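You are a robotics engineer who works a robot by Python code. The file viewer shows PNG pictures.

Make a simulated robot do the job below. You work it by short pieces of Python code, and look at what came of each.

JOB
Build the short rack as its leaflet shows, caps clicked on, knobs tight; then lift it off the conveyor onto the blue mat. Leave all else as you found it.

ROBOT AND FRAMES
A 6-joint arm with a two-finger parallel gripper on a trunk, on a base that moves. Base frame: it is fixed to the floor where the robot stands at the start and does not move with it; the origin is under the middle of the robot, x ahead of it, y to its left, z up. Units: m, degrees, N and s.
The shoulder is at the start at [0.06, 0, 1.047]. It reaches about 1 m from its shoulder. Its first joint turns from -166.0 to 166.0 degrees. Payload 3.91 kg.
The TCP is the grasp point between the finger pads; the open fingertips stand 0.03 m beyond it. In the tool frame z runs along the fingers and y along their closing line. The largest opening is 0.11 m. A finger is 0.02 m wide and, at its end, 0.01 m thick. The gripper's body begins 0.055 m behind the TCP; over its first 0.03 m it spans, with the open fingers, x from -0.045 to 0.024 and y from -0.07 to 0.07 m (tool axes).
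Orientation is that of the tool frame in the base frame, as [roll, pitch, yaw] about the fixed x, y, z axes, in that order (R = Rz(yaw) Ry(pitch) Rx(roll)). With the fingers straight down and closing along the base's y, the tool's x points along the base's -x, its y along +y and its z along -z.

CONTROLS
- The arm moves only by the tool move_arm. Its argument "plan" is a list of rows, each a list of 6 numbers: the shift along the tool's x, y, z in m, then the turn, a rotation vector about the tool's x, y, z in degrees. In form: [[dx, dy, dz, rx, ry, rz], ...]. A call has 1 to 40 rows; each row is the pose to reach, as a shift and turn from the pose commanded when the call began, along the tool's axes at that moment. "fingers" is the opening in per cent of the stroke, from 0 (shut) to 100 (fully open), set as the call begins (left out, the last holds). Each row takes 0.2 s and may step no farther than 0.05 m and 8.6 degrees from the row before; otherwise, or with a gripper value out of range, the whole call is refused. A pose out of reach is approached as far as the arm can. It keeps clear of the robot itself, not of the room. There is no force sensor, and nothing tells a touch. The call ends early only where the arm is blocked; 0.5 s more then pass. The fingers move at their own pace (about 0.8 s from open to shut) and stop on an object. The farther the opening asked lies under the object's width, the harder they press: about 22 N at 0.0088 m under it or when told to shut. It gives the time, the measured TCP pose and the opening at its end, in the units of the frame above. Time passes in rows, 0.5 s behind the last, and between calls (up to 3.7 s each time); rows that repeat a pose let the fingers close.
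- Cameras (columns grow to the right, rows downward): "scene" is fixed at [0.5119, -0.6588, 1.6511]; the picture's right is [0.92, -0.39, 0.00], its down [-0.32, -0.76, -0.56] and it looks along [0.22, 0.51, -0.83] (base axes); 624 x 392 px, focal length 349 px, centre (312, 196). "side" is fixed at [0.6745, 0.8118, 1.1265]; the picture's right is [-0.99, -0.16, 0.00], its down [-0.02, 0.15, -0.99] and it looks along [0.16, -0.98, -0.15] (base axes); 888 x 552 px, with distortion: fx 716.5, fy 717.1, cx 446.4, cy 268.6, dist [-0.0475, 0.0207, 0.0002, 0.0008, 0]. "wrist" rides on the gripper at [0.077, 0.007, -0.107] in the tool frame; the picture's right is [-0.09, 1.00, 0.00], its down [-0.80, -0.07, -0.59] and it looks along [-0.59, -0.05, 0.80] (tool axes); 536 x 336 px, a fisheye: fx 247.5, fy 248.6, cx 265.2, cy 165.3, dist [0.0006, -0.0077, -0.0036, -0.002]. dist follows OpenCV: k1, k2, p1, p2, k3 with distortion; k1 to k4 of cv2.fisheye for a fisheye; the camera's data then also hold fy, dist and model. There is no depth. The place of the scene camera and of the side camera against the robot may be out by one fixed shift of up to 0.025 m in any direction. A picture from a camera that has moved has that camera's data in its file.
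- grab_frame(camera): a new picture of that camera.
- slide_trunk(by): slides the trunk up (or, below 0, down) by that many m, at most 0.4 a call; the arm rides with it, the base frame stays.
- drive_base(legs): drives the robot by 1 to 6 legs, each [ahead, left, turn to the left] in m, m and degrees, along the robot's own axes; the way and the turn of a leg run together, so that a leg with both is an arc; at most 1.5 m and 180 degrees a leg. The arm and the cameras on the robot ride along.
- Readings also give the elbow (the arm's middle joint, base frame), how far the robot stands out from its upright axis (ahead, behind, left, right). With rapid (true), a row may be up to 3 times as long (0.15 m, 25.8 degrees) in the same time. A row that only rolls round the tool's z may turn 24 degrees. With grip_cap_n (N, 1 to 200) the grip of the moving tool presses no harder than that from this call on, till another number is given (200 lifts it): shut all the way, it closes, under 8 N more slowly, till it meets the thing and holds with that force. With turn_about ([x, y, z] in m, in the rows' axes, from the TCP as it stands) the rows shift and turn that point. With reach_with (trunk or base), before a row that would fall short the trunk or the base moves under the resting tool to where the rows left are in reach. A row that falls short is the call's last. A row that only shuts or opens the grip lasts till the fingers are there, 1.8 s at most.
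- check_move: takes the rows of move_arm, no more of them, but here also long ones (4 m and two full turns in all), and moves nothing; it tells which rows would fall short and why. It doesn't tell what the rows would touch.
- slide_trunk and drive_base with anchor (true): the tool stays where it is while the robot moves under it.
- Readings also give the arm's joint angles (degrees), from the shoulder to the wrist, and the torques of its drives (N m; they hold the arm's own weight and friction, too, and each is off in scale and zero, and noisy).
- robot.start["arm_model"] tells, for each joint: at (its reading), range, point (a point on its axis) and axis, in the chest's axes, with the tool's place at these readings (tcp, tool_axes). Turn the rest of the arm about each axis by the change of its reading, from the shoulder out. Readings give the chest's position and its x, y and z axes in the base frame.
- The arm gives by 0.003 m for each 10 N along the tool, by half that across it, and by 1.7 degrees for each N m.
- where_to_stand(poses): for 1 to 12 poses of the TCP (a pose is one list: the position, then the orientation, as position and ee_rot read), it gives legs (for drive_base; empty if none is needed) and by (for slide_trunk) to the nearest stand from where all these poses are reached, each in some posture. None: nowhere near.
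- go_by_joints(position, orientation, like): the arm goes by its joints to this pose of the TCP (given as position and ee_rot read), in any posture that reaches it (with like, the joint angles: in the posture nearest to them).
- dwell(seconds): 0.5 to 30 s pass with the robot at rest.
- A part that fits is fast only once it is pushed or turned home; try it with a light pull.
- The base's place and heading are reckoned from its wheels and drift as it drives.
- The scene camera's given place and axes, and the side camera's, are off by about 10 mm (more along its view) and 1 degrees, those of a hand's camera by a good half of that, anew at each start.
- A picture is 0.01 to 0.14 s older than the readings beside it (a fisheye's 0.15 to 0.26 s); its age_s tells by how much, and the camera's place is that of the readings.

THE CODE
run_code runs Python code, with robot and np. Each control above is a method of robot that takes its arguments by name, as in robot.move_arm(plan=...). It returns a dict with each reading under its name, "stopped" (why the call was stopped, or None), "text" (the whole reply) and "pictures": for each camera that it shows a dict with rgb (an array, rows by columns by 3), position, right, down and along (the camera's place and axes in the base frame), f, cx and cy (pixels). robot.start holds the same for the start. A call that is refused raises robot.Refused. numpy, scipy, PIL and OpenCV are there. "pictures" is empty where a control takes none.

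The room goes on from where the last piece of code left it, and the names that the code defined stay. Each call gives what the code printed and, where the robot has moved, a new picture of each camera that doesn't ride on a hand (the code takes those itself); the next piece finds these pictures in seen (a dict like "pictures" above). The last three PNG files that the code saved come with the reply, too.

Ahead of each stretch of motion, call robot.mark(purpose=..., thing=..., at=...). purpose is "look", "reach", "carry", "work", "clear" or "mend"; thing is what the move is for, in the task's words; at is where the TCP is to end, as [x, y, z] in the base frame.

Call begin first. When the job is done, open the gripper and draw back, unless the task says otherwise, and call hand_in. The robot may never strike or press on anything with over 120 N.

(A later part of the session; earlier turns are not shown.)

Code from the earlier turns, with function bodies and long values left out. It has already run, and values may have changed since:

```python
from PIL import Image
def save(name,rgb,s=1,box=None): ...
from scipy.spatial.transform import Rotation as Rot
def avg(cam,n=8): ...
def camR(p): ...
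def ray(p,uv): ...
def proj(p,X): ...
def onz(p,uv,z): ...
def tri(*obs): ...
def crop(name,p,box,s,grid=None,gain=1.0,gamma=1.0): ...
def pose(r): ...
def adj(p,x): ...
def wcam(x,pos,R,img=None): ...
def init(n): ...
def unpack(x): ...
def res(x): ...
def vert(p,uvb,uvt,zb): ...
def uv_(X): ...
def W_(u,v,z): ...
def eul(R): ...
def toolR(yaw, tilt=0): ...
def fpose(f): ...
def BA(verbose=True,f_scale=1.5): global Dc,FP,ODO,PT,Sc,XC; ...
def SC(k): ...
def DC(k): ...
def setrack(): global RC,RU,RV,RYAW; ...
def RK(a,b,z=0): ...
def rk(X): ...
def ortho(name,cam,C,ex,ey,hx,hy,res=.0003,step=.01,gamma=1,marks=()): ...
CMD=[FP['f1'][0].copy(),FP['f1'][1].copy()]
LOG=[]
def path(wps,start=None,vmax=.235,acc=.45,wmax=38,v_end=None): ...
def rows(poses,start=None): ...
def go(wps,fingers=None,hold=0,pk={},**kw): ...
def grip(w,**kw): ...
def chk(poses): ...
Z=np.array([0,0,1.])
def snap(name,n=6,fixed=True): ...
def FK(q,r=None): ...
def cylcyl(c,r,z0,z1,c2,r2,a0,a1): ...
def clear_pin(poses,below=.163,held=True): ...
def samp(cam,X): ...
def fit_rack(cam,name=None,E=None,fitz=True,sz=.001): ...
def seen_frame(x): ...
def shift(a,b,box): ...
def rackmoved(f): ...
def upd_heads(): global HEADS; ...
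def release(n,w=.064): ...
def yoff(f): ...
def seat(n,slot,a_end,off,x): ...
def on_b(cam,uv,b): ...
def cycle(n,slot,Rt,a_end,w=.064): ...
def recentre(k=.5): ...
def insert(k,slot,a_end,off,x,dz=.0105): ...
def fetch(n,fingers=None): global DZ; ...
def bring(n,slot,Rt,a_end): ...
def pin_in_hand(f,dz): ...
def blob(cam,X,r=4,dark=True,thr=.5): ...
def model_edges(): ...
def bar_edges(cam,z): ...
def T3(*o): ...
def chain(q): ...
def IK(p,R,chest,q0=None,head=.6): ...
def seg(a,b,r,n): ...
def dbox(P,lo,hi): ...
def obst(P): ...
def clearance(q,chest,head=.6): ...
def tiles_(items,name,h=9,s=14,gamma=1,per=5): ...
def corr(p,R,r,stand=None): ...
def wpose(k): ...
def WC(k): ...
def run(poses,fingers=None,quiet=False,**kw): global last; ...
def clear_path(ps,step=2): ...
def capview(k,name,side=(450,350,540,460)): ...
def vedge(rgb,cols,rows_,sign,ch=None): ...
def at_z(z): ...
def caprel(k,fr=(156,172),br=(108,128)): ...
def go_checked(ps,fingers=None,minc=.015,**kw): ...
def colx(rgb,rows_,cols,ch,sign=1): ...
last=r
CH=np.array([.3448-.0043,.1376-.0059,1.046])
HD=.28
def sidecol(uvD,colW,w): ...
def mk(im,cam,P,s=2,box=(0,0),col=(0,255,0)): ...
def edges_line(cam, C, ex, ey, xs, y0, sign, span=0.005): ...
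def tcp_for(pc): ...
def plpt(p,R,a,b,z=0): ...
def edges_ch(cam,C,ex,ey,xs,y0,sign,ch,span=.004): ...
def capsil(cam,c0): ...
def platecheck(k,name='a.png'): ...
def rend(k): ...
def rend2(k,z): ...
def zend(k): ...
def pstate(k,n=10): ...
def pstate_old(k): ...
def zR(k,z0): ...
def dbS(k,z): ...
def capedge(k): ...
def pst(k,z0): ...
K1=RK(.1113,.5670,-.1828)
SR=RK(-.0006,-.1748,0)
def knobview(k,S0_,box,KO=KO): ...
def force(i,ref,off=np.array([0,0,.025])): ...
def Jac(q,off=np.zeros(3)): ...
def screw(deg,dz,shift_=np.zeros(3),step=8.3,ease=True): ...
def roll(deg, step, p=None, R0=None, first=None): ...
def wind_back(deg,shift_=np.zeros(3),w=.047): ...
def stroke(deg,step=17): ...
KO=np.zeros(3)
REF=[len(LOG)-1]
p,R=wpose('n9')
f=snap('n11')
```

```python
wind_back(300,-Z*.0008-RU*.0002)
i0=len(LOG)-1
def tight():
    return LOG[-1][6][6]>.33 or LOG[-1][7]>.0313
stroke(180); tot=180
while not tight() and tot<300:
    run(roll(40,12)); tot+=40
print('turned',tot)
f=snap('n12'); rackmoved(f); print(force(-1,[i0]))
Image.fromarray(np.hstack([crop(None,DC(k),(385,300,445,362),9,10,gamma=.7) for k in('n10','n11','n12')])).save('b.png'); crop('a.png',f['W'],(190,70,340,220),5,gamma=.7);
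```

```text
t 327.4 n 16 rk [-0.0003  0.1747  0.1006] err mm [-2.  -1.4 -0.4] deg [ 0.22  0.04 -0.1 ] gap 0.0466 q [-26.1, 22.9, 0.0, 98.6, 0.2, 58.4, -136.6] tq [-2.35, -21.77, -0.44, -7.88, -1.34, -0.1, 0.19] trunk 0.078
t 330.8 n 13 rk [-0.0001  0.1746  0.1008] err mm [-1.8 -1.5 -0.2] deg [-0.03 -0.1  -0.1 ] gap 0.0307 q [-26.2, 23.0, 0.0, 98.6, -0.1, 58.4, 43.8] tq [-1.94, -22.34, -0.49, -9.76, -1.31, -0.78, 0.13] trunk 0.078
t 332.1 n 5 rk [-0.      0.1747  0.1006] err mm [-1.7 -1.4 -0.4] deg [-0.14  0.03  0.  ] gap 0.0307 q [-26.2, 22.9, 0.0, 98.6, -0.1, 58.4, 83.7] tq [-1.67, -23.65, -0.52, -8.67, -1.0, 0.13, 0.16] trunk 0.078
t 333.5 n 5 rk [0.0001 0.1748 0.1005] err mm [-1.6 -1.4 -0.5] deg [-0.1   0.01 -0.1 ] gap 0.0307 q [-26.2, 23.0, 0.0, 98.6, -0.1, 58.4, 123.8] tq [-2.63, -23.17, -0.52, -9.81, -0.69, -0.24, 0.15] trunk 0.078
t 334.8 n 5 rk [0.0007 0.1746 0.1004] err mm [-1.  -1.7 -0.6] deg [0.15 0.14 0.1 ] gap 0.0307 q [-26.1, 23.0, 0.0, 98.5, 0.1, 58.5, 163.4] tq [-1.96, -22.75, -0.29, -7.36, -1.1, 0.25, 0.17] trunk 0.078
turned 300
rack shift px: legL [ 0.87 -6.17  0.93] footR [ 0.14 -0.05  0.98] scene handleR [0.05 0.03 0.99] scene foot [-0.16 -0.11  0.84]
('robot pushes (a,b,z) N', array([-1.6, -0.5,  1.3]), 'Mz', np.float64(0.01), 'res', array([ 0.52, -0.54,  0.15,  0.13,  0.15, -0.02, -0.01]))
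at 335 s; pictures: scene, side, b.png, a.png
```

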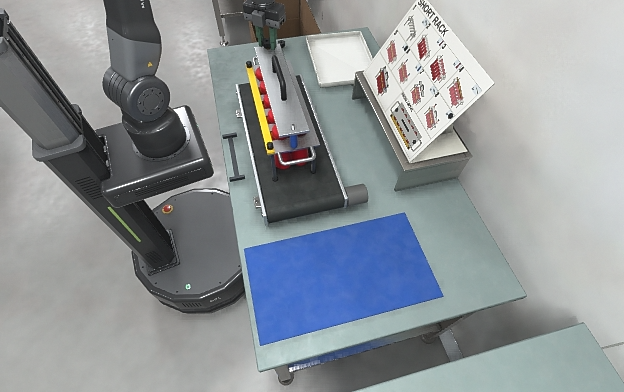

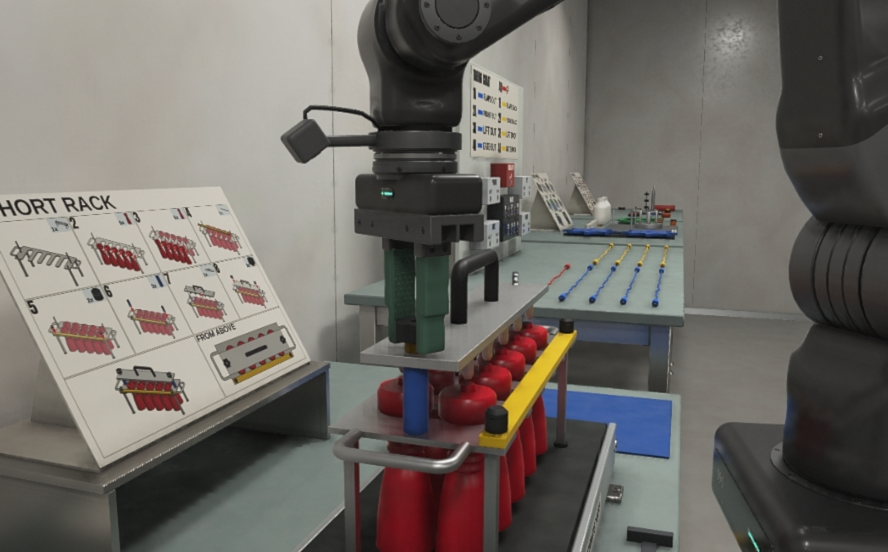

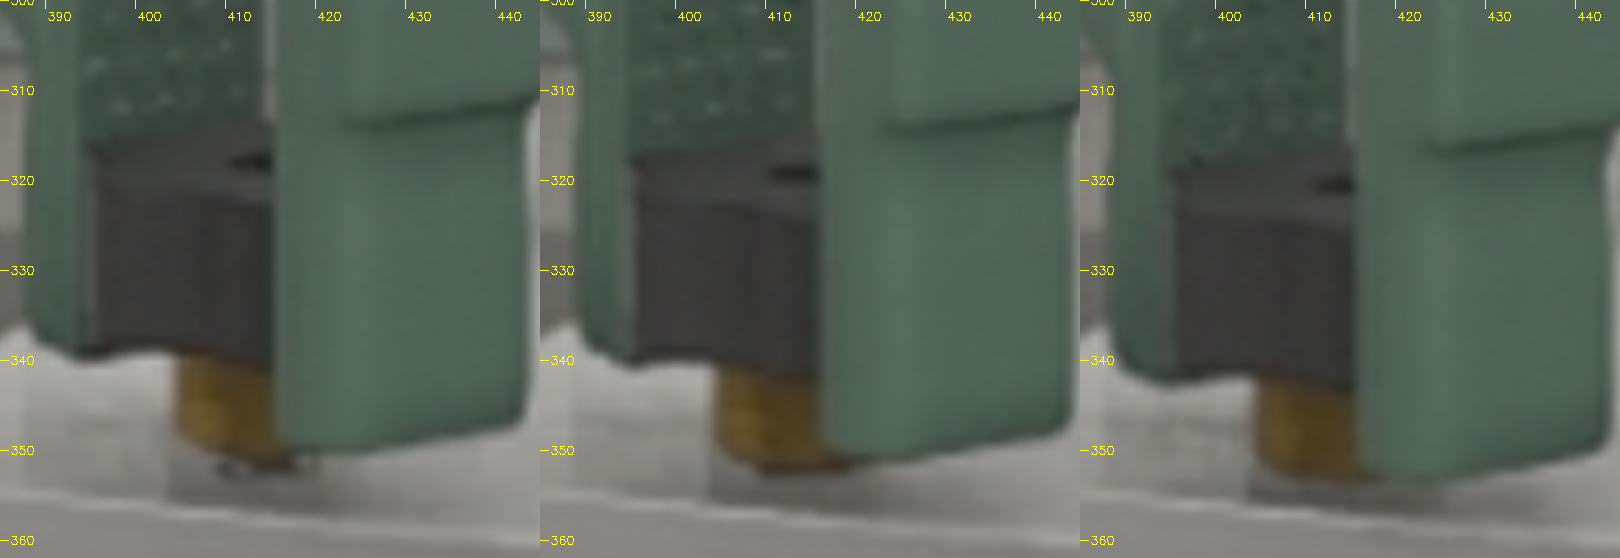

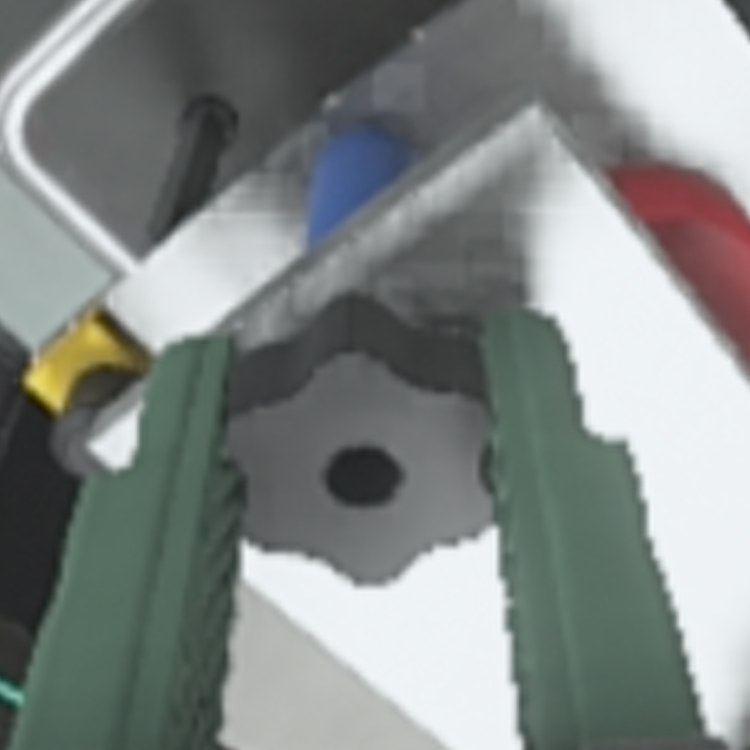

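```python
wind_back(300,-Z*.0006)
i0=len(LOG)-1
stroke(40,12); tot=40
while not tight() and tot<280:
    run(roll(40,12)); tot+=40
print('turned',tot)
f=snap('n13'); rackmoved(f); print(force(-1,[i0]))
Image.fromarray(np.hstack([crop(None,DC(k),(385,300,445,362),9,10,gamma=.7) for k in('n11','n12','n13')])).save('b.png'); crop('a.png',f['W'],(190,70,340,220),5,gamma=.7);
```

```text
t 339.1 n 16 rk [0.0012 0.1744 0.1008] err mm [-0.5 -1.9  0.4] deg [-0.   0.  -0.3] gap 0.0466 q [-26.1, 23.1, 0.0, 98.4, 0.0, 58.5, -136.2] tq [-2.3, -21.67, -0.64, -7.77, -1.2, 0.09, 0.15] trunk 0.078
t 341.1 n 6 rk [0.0008 0.1741 0.1007] err mm [-1.  -2.2  0.3] deg [-0.   0.  -0.2] gap 0.0308 q [-26.1, 23.0, 0.0, 98.6, 0.0, 58.4, -96.2] tq [-2.03, -22.16, -0.53, -7.36, -0.98, 0.28, 0.15] trunk 0.078
t 342.4 n 5 rk [0.0011 0.1746 0.0998] err mm [-0.6 -1.7 -0.6] deg [-0.  -0.  -0.5] gap 0.0308 q [-26.1, 23.0, 0.0, 98.6, 0.0, 58.4, -56.0] tq [-2.73, -22.0, -0.67, -8.56, -0.68, -0.06, 0.14] trunk 0.078
t 343.7 n 5 rk [0.0009 0.1748 0.0997] err mm [-0.8 -1.5 -0.7] deg [ 0.07 -0.07  0.1 ] gap 0.0308 q [-26.1, 23.0, 0.0, 98.6, 0.0, 58.4, -16.4] tq [-2.25, -23.02, -0.68, -10.46, -1.36, -0.45, 0.17] trunk 0.078
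t 345.0 n 5 rk [0.0006 0.1751 0.0995] err mm [-1.  -1.2 -0.9] deg [-0.1 -0.  -0.1] gap 0.0308 q [-26.2, 23.0, 0.0, 98.6, 0.0, 58.3, 23.8] tq [-1.73, -23.18, -0.44, -11.61, -1.59, -0.63, 0.13] trunk 0.078
t 346.4 n 5 rk [-0.0001  0.1759  0.0996] err mm [-1.6 -0.3 -0.8] deg [ 0.08 -0.06 -0.2 ] gap 0.0308 q [-26.1, 23.1, 0.0, 98.5, 0.0, 58.4, 63.8] tq [-1.1, -21.8, -0.34, -10.0, -2.29, -0.49, 0.19] trunk 0.078
t 347.7 n 5 rk [0.0002 0.1761 0.0995] err mm [-1.3 -0.1 -0.9] deg [-0.02  0.1   0.6 ] gap 0.0308 q [-26.3, 23.1, 0.0, 98.5, 0.0, 58.4, 103.1] tq [-2.13, -21.64, -0.56, -9.38, -0.32, -0.28, 0.64] trunk 0.078
turned 240
rack shift px: legL [ 0.93 -4.8   0.94] footR [ 0.19 -0.03  0.98] scene handleR [0.04 0.   0.99] scene foot [-0.16 -0.12  0.83]
('robot pushes (a,b,z) N', array([-0.1,  3. ,  0.8]), 'Mz', np.float64(-0.51), 'res', array([ 0.78,  0.43,  0.08, -0.59,  0.23,  0.03, -0.02]))
at 348 s; pictures: scene, side, b.png, a.png
```

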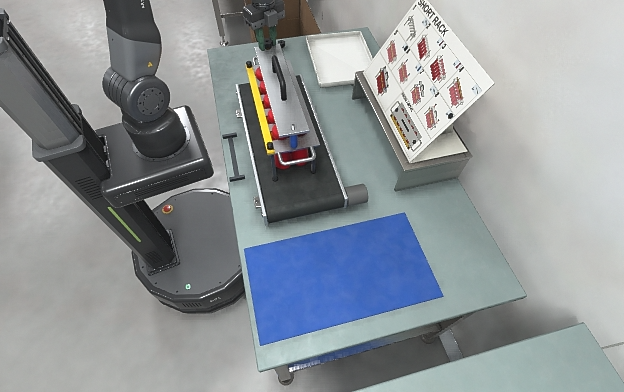

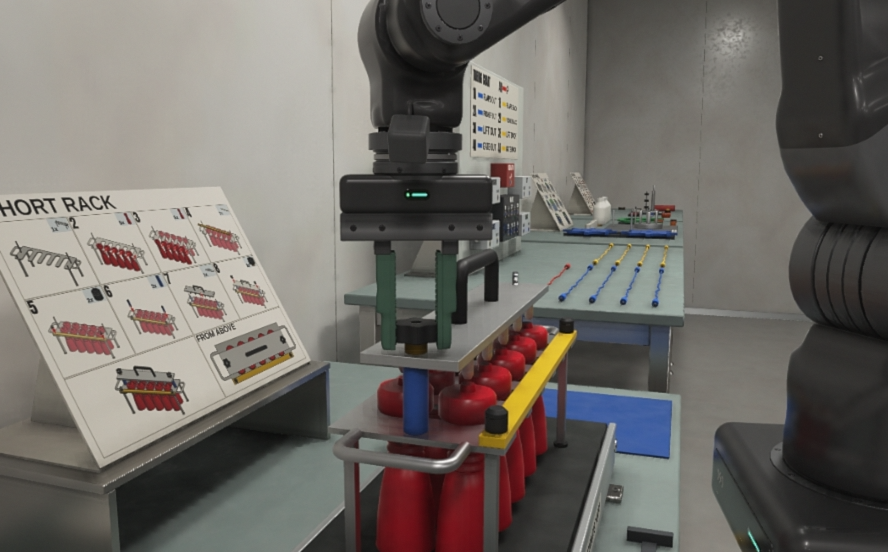

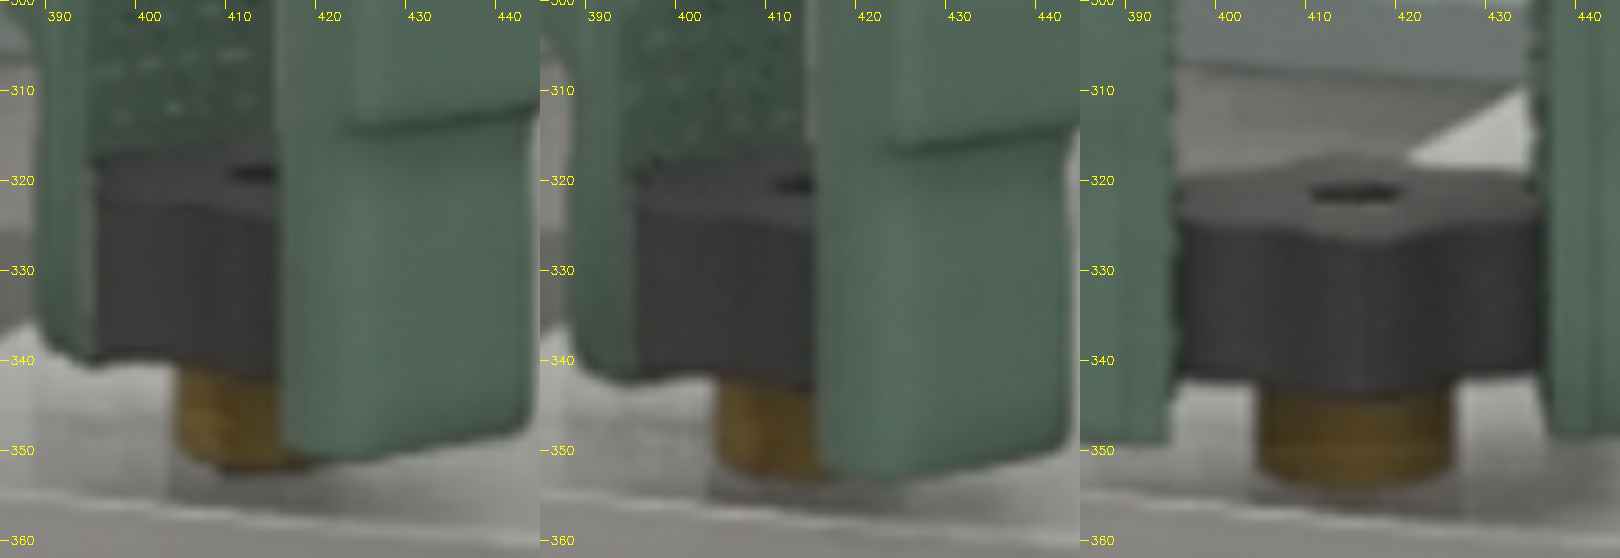

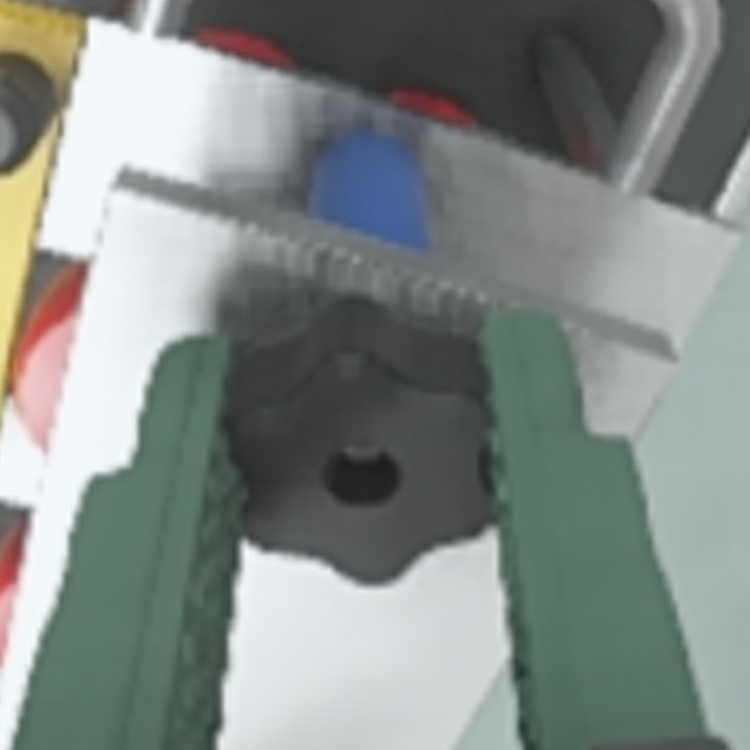

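```python
run(roll(12,6))
f=snap('n14'); rackmoved(f); print(force(-1,[i0]))
def knob_angle(k,depth=.0119):
    p,R=wpose(k); im,raw,xs,ys=ortho(None,WC(k),p+R[:,2]*depth,-R[:,0],R[:,1],.025,.025,res=.0001,gamma=.6,marks=[(0,0)],step=.005); return im
Image.fromarray(np.hstack([knob_angle(k) for k in('n12','n13','n14')])).save('a.png')
Image.fromarray(np.hstack([crop(None,DC(k),(385,300,445,362),9,10,gamma=.7) for k in('n13','n14')])).save('b.png')
```

```text
t 348.7 n 3 rk [0.0002 0.1762 0.0995] err mm [-1.3  0.  -0.9] deg [ 0.2 -0.1  1.2] gap 0.0309 q [-26.1, 23.0, 0.0, 98.7, 0.1, 58.2, 114.2] tq [-0.77, -22.17, -0.68, -7.17, -0.48, 0.83, 0.71] trunk 0.078
rack shift px: legL [ 0.85 -5.95  0.93] footR [ 0.13 -0.03  0.98] scene handleR [0.04 0.01 0.99] scene foot [-0.17 -0.09  0.84]
('robot pushes (a,b,z) N', array([-2.9, -1.4,  1.7]), 'Mz', np.float64(-0.58), 'res', array([ 0.98,  0.02, -0.04, -0.41,  0.28,  0.01, -0.02]))
at 349 s; pictures: scene, side, a.png, b.png
```

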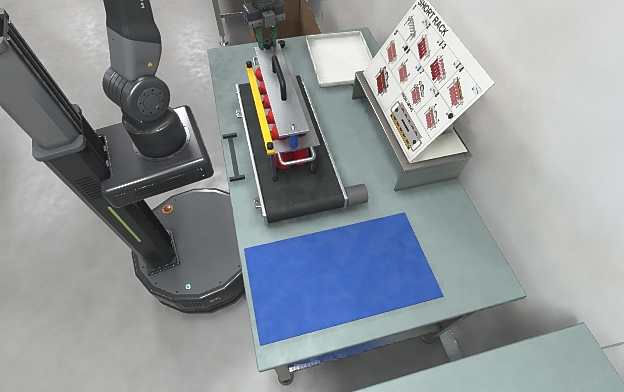

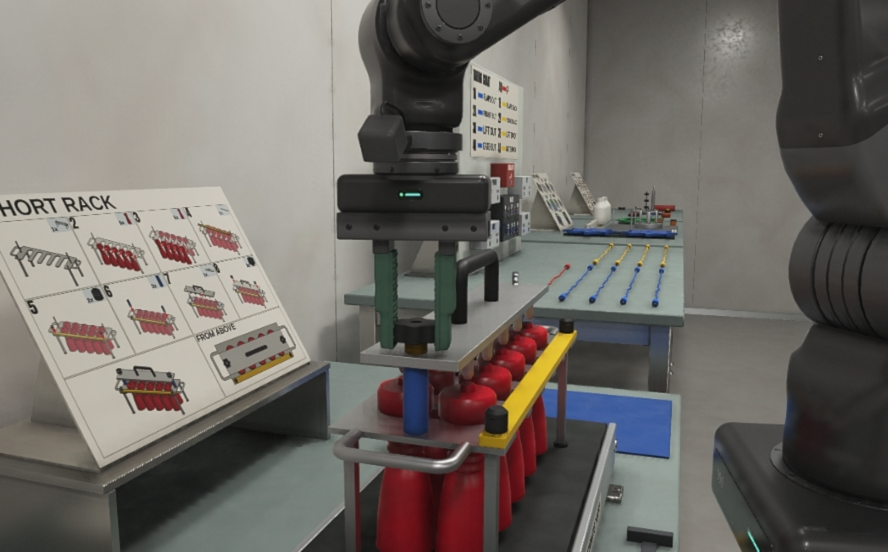

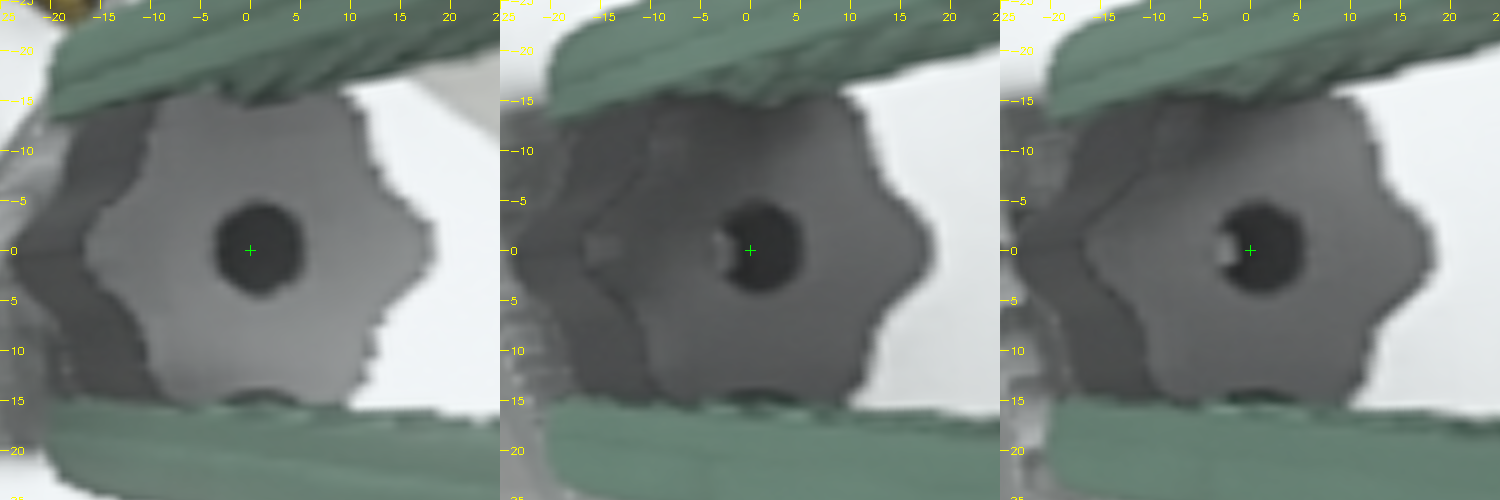

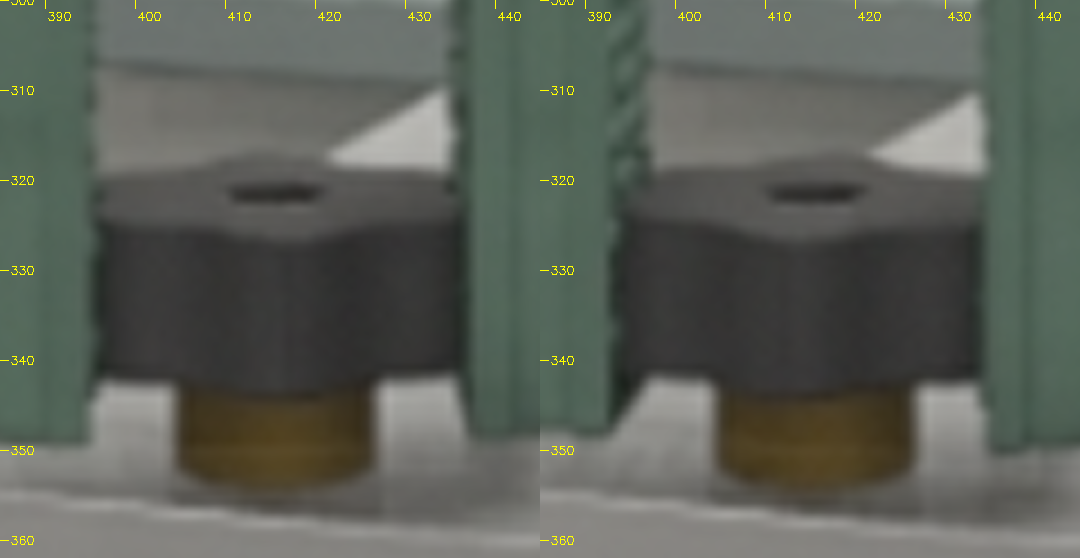

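```python
for i in range(3):
    run(roll(16,8))
    if LOG[-1][7]>.0316 or LOG[-1][6][6]>1.1: break
f=snap('n15'); rackmoved(f); print(force(-1,[i0]))
Image.fromarray(np.hstack([knob_angle(k) for k in('n13','n14','n15')])).save('a.png')
Image.fromarray(np.hstack([crop(None,DC(k),(385,300,445,362),9,10,gamma=.7) for k in('n14','n15')])).save('b.png')
```

```text
t 349.8 n 3 rk [-0.      0.1748  0.0996] err mm [-1.7 -1.3 -0.8] deg [0.12 0.07 0.6 ] gap 0.0341 q [-26.1, 23.0, 0.0, 98.6, 0.1, 58.4, 130.9] tq [-1.79, -22.57, -0.46, -7.65, -0.75, 0.19, 0.54] trunk 0.078
rack shift px: legL [ 0.83 -5.78  0.93] footR [ 0.13 -0.01  0.98] scene handleR [0.03 0.   0.99] scene foot [-0.19 -0.1   0.83]
('robot pushes (a,b,z) N', array([-0.9,  0.4,  1. ]), 'Mz', np.float64(-0.4), 'res', array([ 0.41, -0.51,  0.18,  0.16,  0.12, -0.02, -0.01]))
at 350 s; pictures: scene, side, a.png, b.png
```

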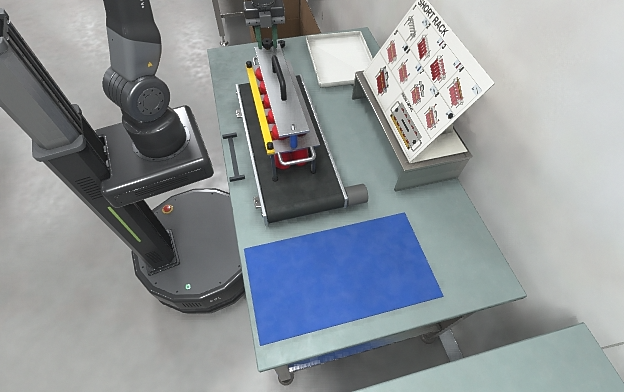

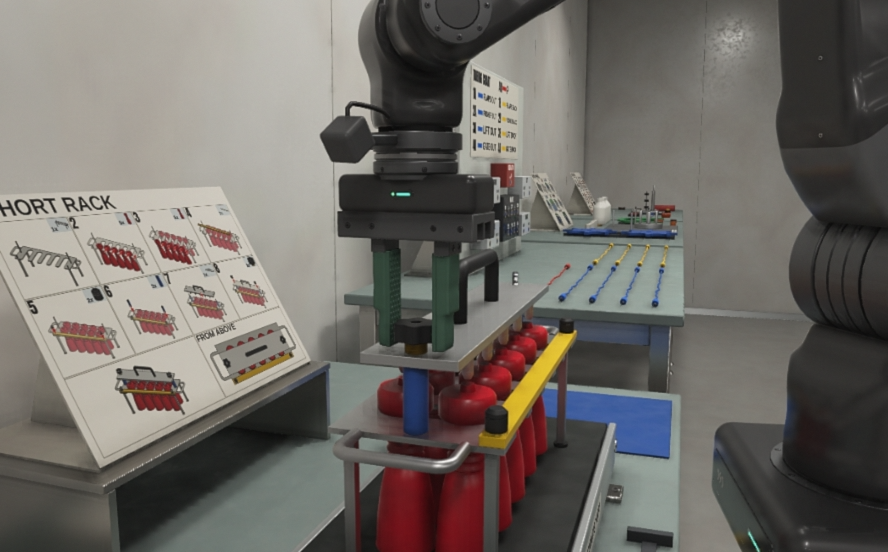

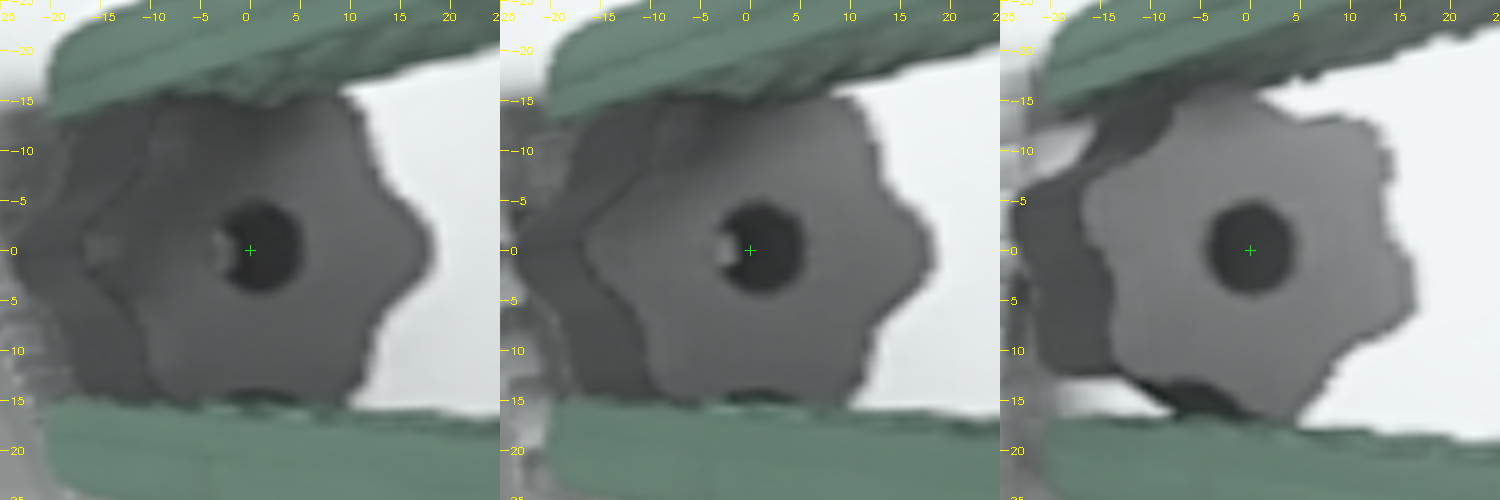

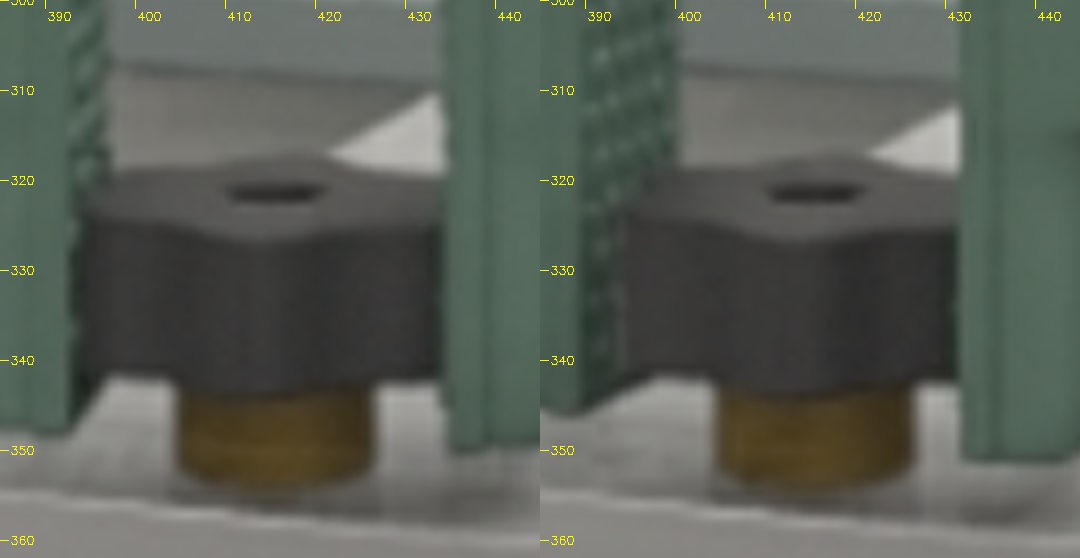

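```python
robot.mark(purpose='clear',thing='star knob 1',at=(CMD[0]+Z*.05).tolist())
grip(.05)
robot.mark(purpose='reach',thing='star knob 2',at=(K1+Z*.012).tolist())
Rk=toolR(RYAW+17.5); c=CMD[0].copy(); y0=np.degrees(np.arctan2(-CMD[1][1,0],-CMD[1][0,0]))-RYAW; print(y0)
ps=path([(c+Z*.055,toolR(RYAW+y0+8),.03,.15),(RK(.095,.52,.135),toolR(RYAW+5),.12),(K1+Z*.052,Rk,0,.18)],wmax=42)
q=last['joint angles']
for p,R in ps[::2]:
    q,e=IK(p,R,CH,q,HD); print(rk(p).round(3),np.round(q,0))
go_checked(ps)
f=snap('o1'); w=WC('o1')
im=crop(None,f['W'],(0,0,536,336),2); mk(im,w,[K1]); Image.fromarray(im).save('a.png')
ortho('b.png',w,K1,RU,-RV,.035,.035,res=.00014,gamma=.6,marks=[(0,0)],step=.005);
```

```text
t 350.6 n 1 rk [0.0009 0.1753 0.0996] err mm [-0.7 -1.  -0.8] deg [0.03 0.1  0.  ] gap 0.0501 q [-26.0, 23.0, 0.0, 98.5, 0.1, 58.5, 131.4] tq [-1.9, -20.59, -0.45, -8.2, -1.26, 0.09, 0.19] trunk 0.078
-96.00000000000003
[0.001 0.176 0.113] [-26.  22.   0.  97.   0.  61. 130.]
[0.006 0.194 0.153] [-28.  20.   0.  92.   0.  68. 123.]
[0.019 0.243 0.151] [-32.  25.   0.  86.   0.  69. 111.]
[0.036 0.303 0.148] [-35.  31.   0.  78.   0.  71.  99.]
[0.052 0.364 0.144] [-39.  37.   0.  68.   0.  75.  85.]
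[0.069 0.423 0.14 ] [-41.  44.   0.  57.   0.  79.  72.]
[0.082 0.47  0.125] [-43.  51.   0.  48.   0.  82.  57.]
[0.093 0.51  0.093] [-44.  58.   0.  40.   0.  83.  47.]
[0.101 0.538 0.03 ] [-45.  65.   0.  35.   0.  80.  45.]
[ 0.106  0.551 -0.039] [-45.  71.   0.  34.   0.  75.  42.]
[ 0.11   0.562 -0.104] [-46.  78.   0.  30.   0.  72.  39.]
[ 0.111  0.567 -0.131] [-46.  81.   0.  27.   0.  71.  38.]
23 every row is in reach [(0.087, ('hand', 'studs')), (0.105, ('wrist', 'studs')), (0.126, ('upper', 'rack'))]
t 355.9 n 23 rk [ 0.1115  0.5667 -0.1326] err mm [ 0.2 -0.3 -1.8] deg [-0.11  0.08 -0.4 ] gap 0.0501 q [-45.8, 80.7, 0.0, 28.3, 0.0, 70.8, 38.1] tq [-1.82, -46.48, -0.4, -9.3, -1.31, -0.04, 0.18] trunk 0.078
at 356 s; pictures: scene, side, a.png, b.png
```

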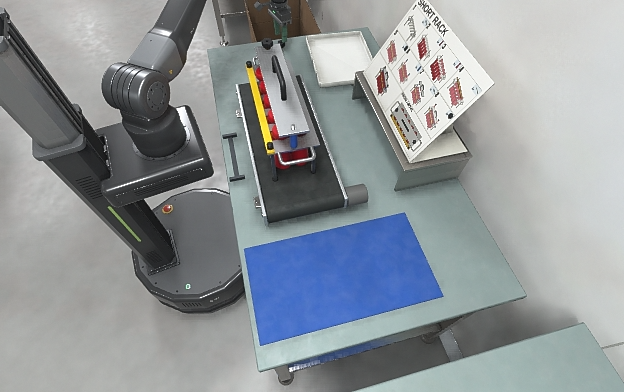

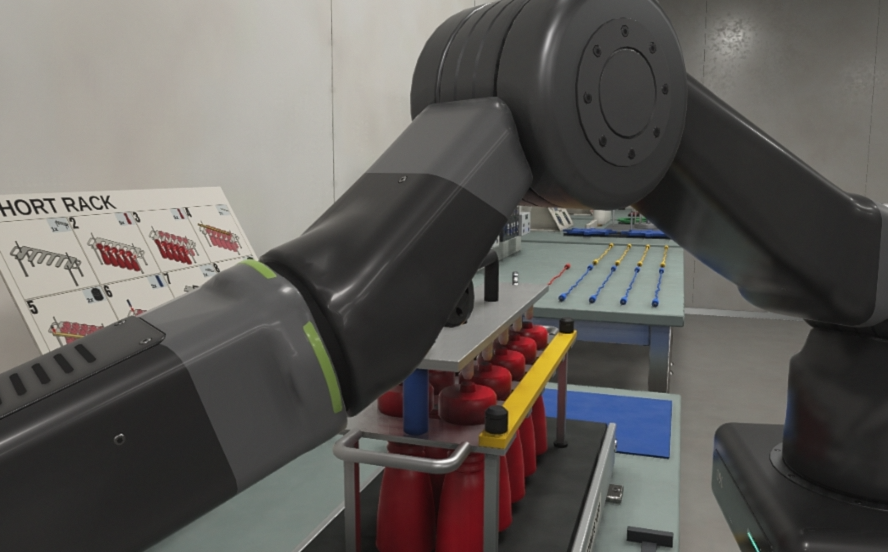

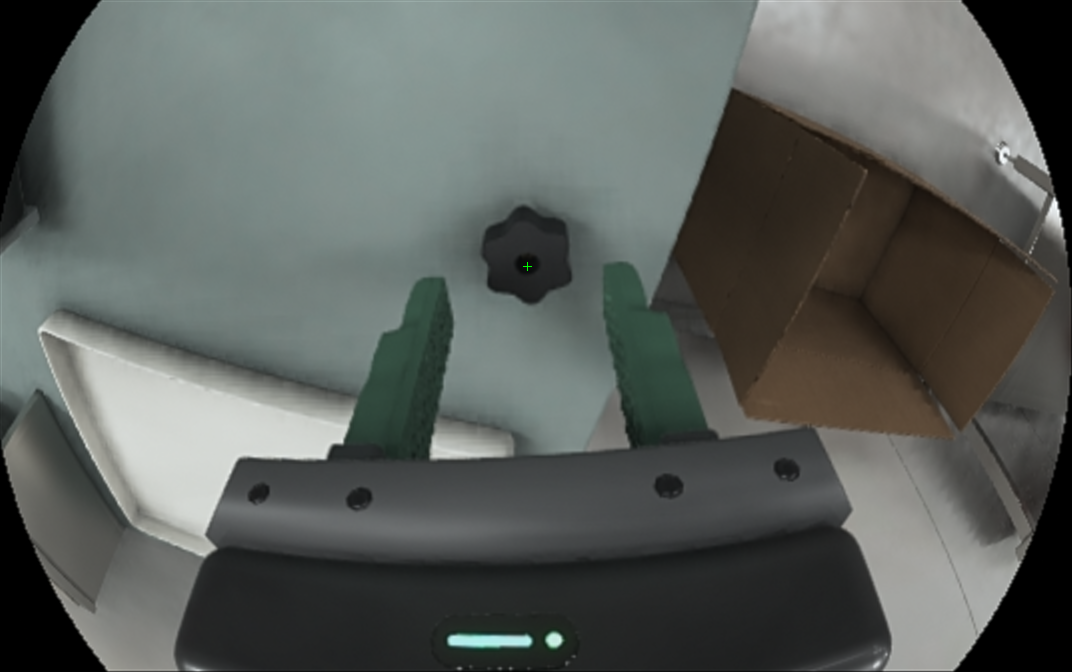

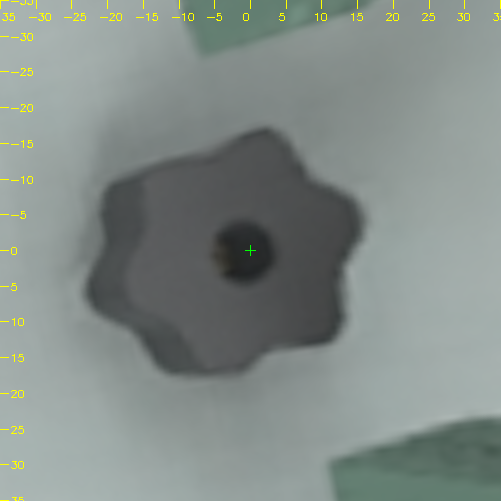

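```python
K1=RK(.1104,.5667,-.1828); e=LOG[-1][3]; Rk=toolR(RYAW+17.3)
ps=path([(K1+Z*.0122-Rk[:,0]*.0004-e*np.array([.8,.8,.6]),Rk,0,.09)])
go_checked(ps)
grip(0)
f=snap('o2'); w=WC('o2'); p,R=wpose('o2'); print(R.T@(K1-p))
ortho('b.png',w,p+R[:,2]*((K1-p)@R[:,2]),-R[:,0],R[:,1],.025,.025,res=.0001,gamma=.6,marks=[(0,0)],step=.005);
```

```text
4 every row is in reach [(0.092, ('hand', 'table')), (0.109, ('upper', 'rack')), (0.11, ('wrist', 'table'))]
t 357.2 n 4 rk [ 0.1112  0.5646 -0.1664] err mm [ 0.2 -2.4  3.1] deg [-0.11  0.09 -0.2 ] gap 0.0501 q [-45.7, 83.9, 0.0, 27.3, 0.0, 68.6, 38.1] tq [-1.76, -47.36, -0.56, -9.05, -1.27, -0.05, 0.17] trunk 0.078
t 358.1 n 1 rk [ 0.1115  0.5647 -0.1667] err mm [ 0.5 -2.4  2.8] deg [ 0.31 -0.06 -0.2 ] gap 0.0304 q [-45.7, 83.9, 0.0, 27.5, 0.2, 68.2, 37.9] tq [-1.73, -46.08, -0.49, -9.05, -1.28, 0.01, 0.17] trunk 0.078
[0.0004 0.0021 0.0156]
at 358 s; pictures: scene, side, b.png
```

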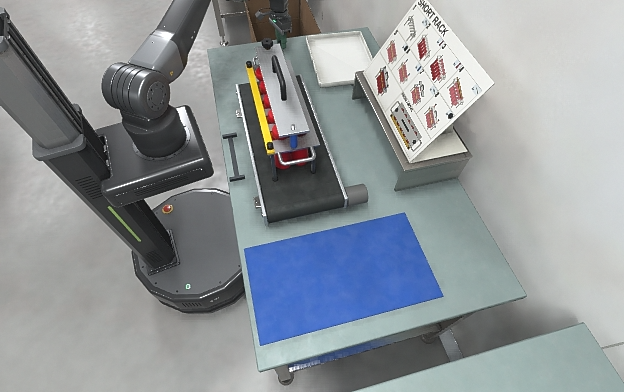

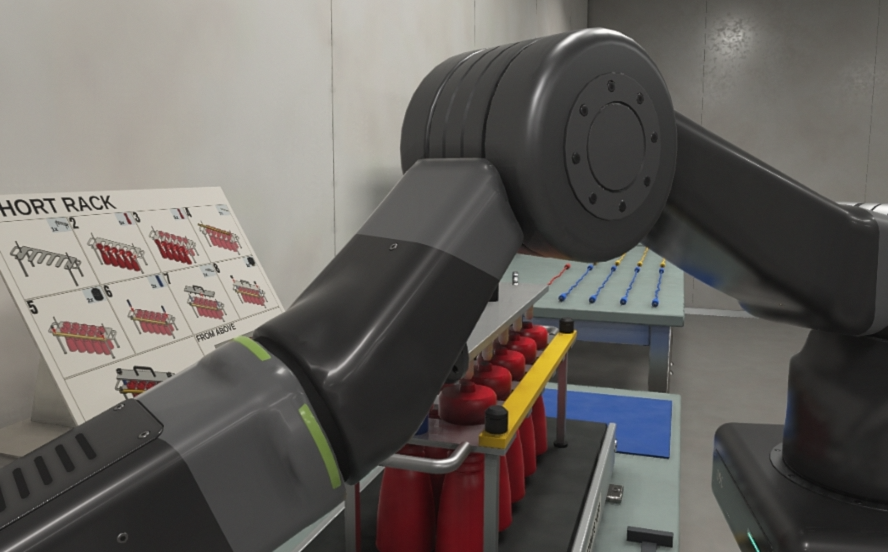

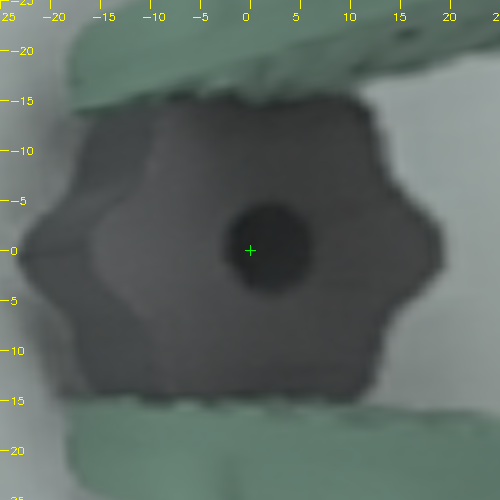

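```python
KO=np.array([-.0018,0,0]); KT=.0152; KB=KT+.0236
qq,_=IK(SR+Z*.12,toolR(RYAW+150),CH,[23,22,0,98,0,60,-160],HD); print(qq)
ys=150+(qq[6]+164.5); print(ys)
Rs=toolR(RYAW+ys)
hov=SR+Z*(.0795+KB+.008)-Rs@KO
robot.mark(purpose='carry',thing='star knob 2',at=(hov-Z*.02).tolist())
c=CMD[0].copy()
ps=path([(c+Z*.04,None,.02,.12),(RK(.09,.44,.19),toolR(RYAW+45),.14),(RK(0,-.170,.195),toolR(RYAW+ys-3),.045),(hov+RU*.001,Rs,0,.10)],wmax=41)
for p,R in ps[-14:]: print(rk(p).round(3))
go_checked(ps)
def knobview2(k,S0_,box):
    f=snap(k); w=WC(k); D=DC(k); p,R=wpose(k); kt=p+R@(KO+[0,0,KT]); print('reckoned knob top rel stud mm',((rk(kt)-rk(S0_))*1e3).round(1))
    a=ortho(None,w,S0_+Z*.0637,RU,-RV,.025,.025,res=.0001,step=.005,marks=[(0,0)],gamma=.8)[0]
    b=ortho(None,w,kt,RU,-RV,.025,.025,res=.0001,step=.005,marks=[(0,0)],gamma=.5)[0]
    Image.fromarray(np.hstack([a,b])).save('a.png')
    im=crop(None,D,box,16,5,gamma=.7); mk(im,D,[S0_+Z*.0795,kt,p+R@(KO+[0,0,KB])],16,box[:2]); Image.fromarray(im).save('b.png')
    return f
f=knobview2('o3',SR,(490,236,542,290))
```

```text
[  25.0554   20.5797    0.       97.9628    0.0303   61.4985 -165.5493]
148.95068968375742
[0.051 0.177 0.192]
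[0.044 0.132 0.193]
[0.038 0.087 0.193]
[0.031 0.042 0.193]
[ 0.025 -0.003  0.194]
[ 0.018 -0.048  0.194]
[ 0.011 -0.093  0.194]
[ 0.006 -0.132  0.194]
[ 0.004 -0.144  0.192]
[ 0.002 -0.158  0.186]
[ 0.001 -0.169  0.17 ]
[ 0.001 -0.174  0.151]
[ 0.002 -0.175  0.134]
[ 0.002 -0.176  0.126]
29 every row is in reach [(0.1, ('hand', 'studs')), (0.104, ('hand', 'table')), (0.115, ('upper', 'rack'))]
t 364.4 n 29 rk [-0.0017 -0.1775  0.1244] err mm [-3.9 -1.1 -1.9] deg [0.14 0.01 0.05] gap 0.0304 q [25.2, 20.1, 0.0, 97.6, 0.0, 62.2, -164.7] tq [-1.49, -20.85, -0.41, -8.84, -1.19, 0.16, 0.08] trunk 0.078
reckoned knob top rel stud mm [ -1.7  -2.6 109. ]
at 364 s; pictures: scene, side, a.png, b.png
```

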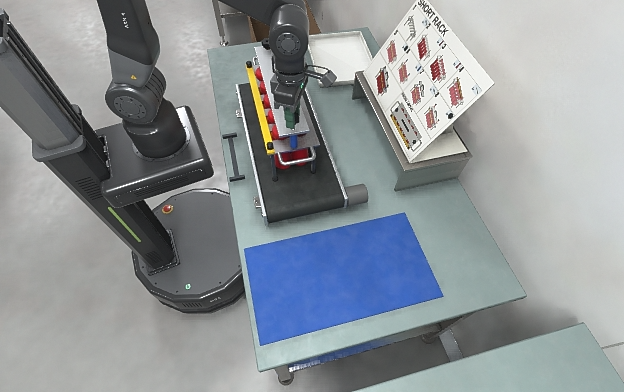

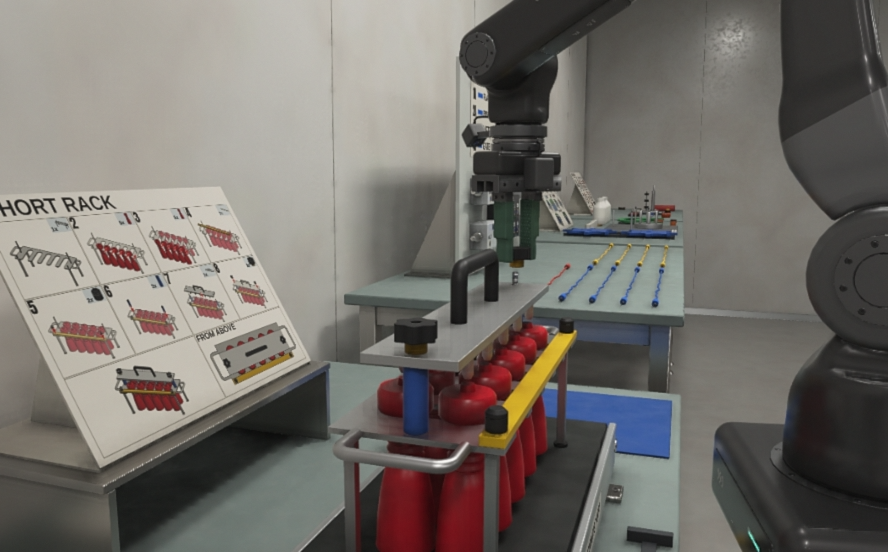

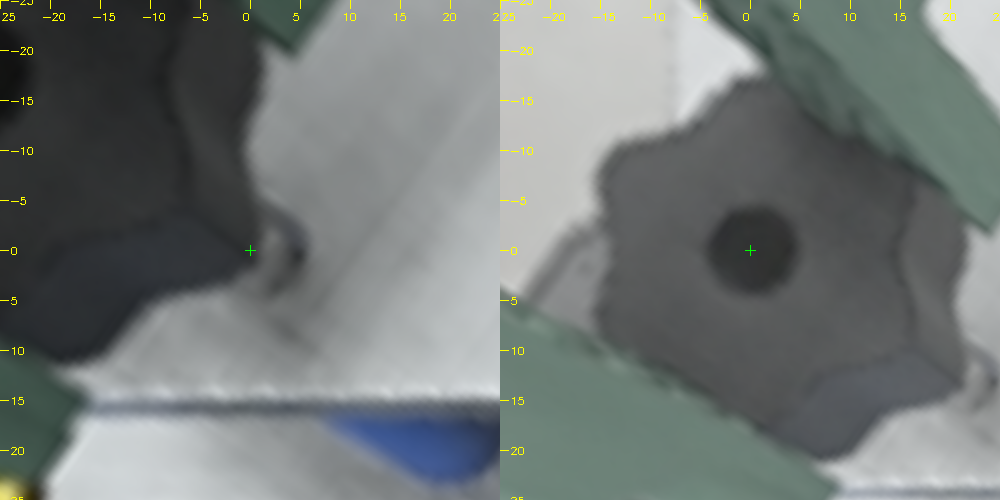

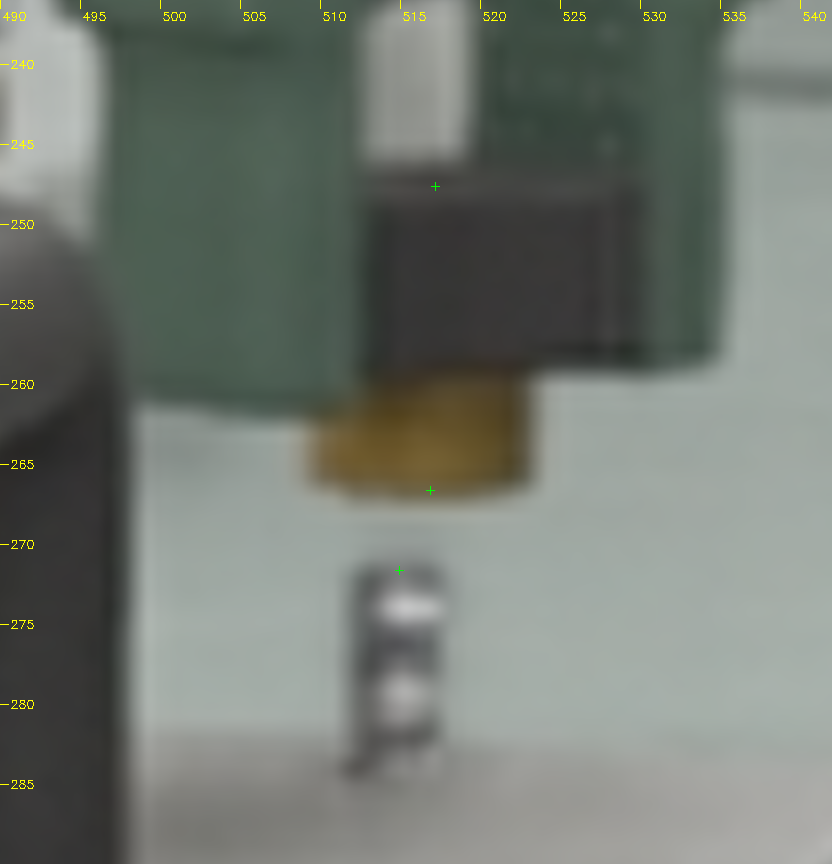

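```python
c=CMD[0]+RU*.0017+RV*.0018
go([(c-Z*.001,None,.0005,.03),(c-Z*.003,None,0,.03)])
f=knobview2('o4',SR,(490,236,542,290))
```

```text
t 365.7 n 1 rk [ 0.0009 -0.1735  0.1223] err mm [-2.6  0.9 -1. ] deg [0.14 0.01 0.05] gap 0.0304 q [24.7, 20.5, 0.0, 97.8, 0.1, 61.7, -164.2] tq [-2.06, -19.97, -0.53, -8.35, -1.36, -0.06, 0.17] trunk 0.078
reckoned knob top rel stud mm [  0.7   1.2 107.6]
at 366 s; pictures: scene, side, a.png, b.png
```

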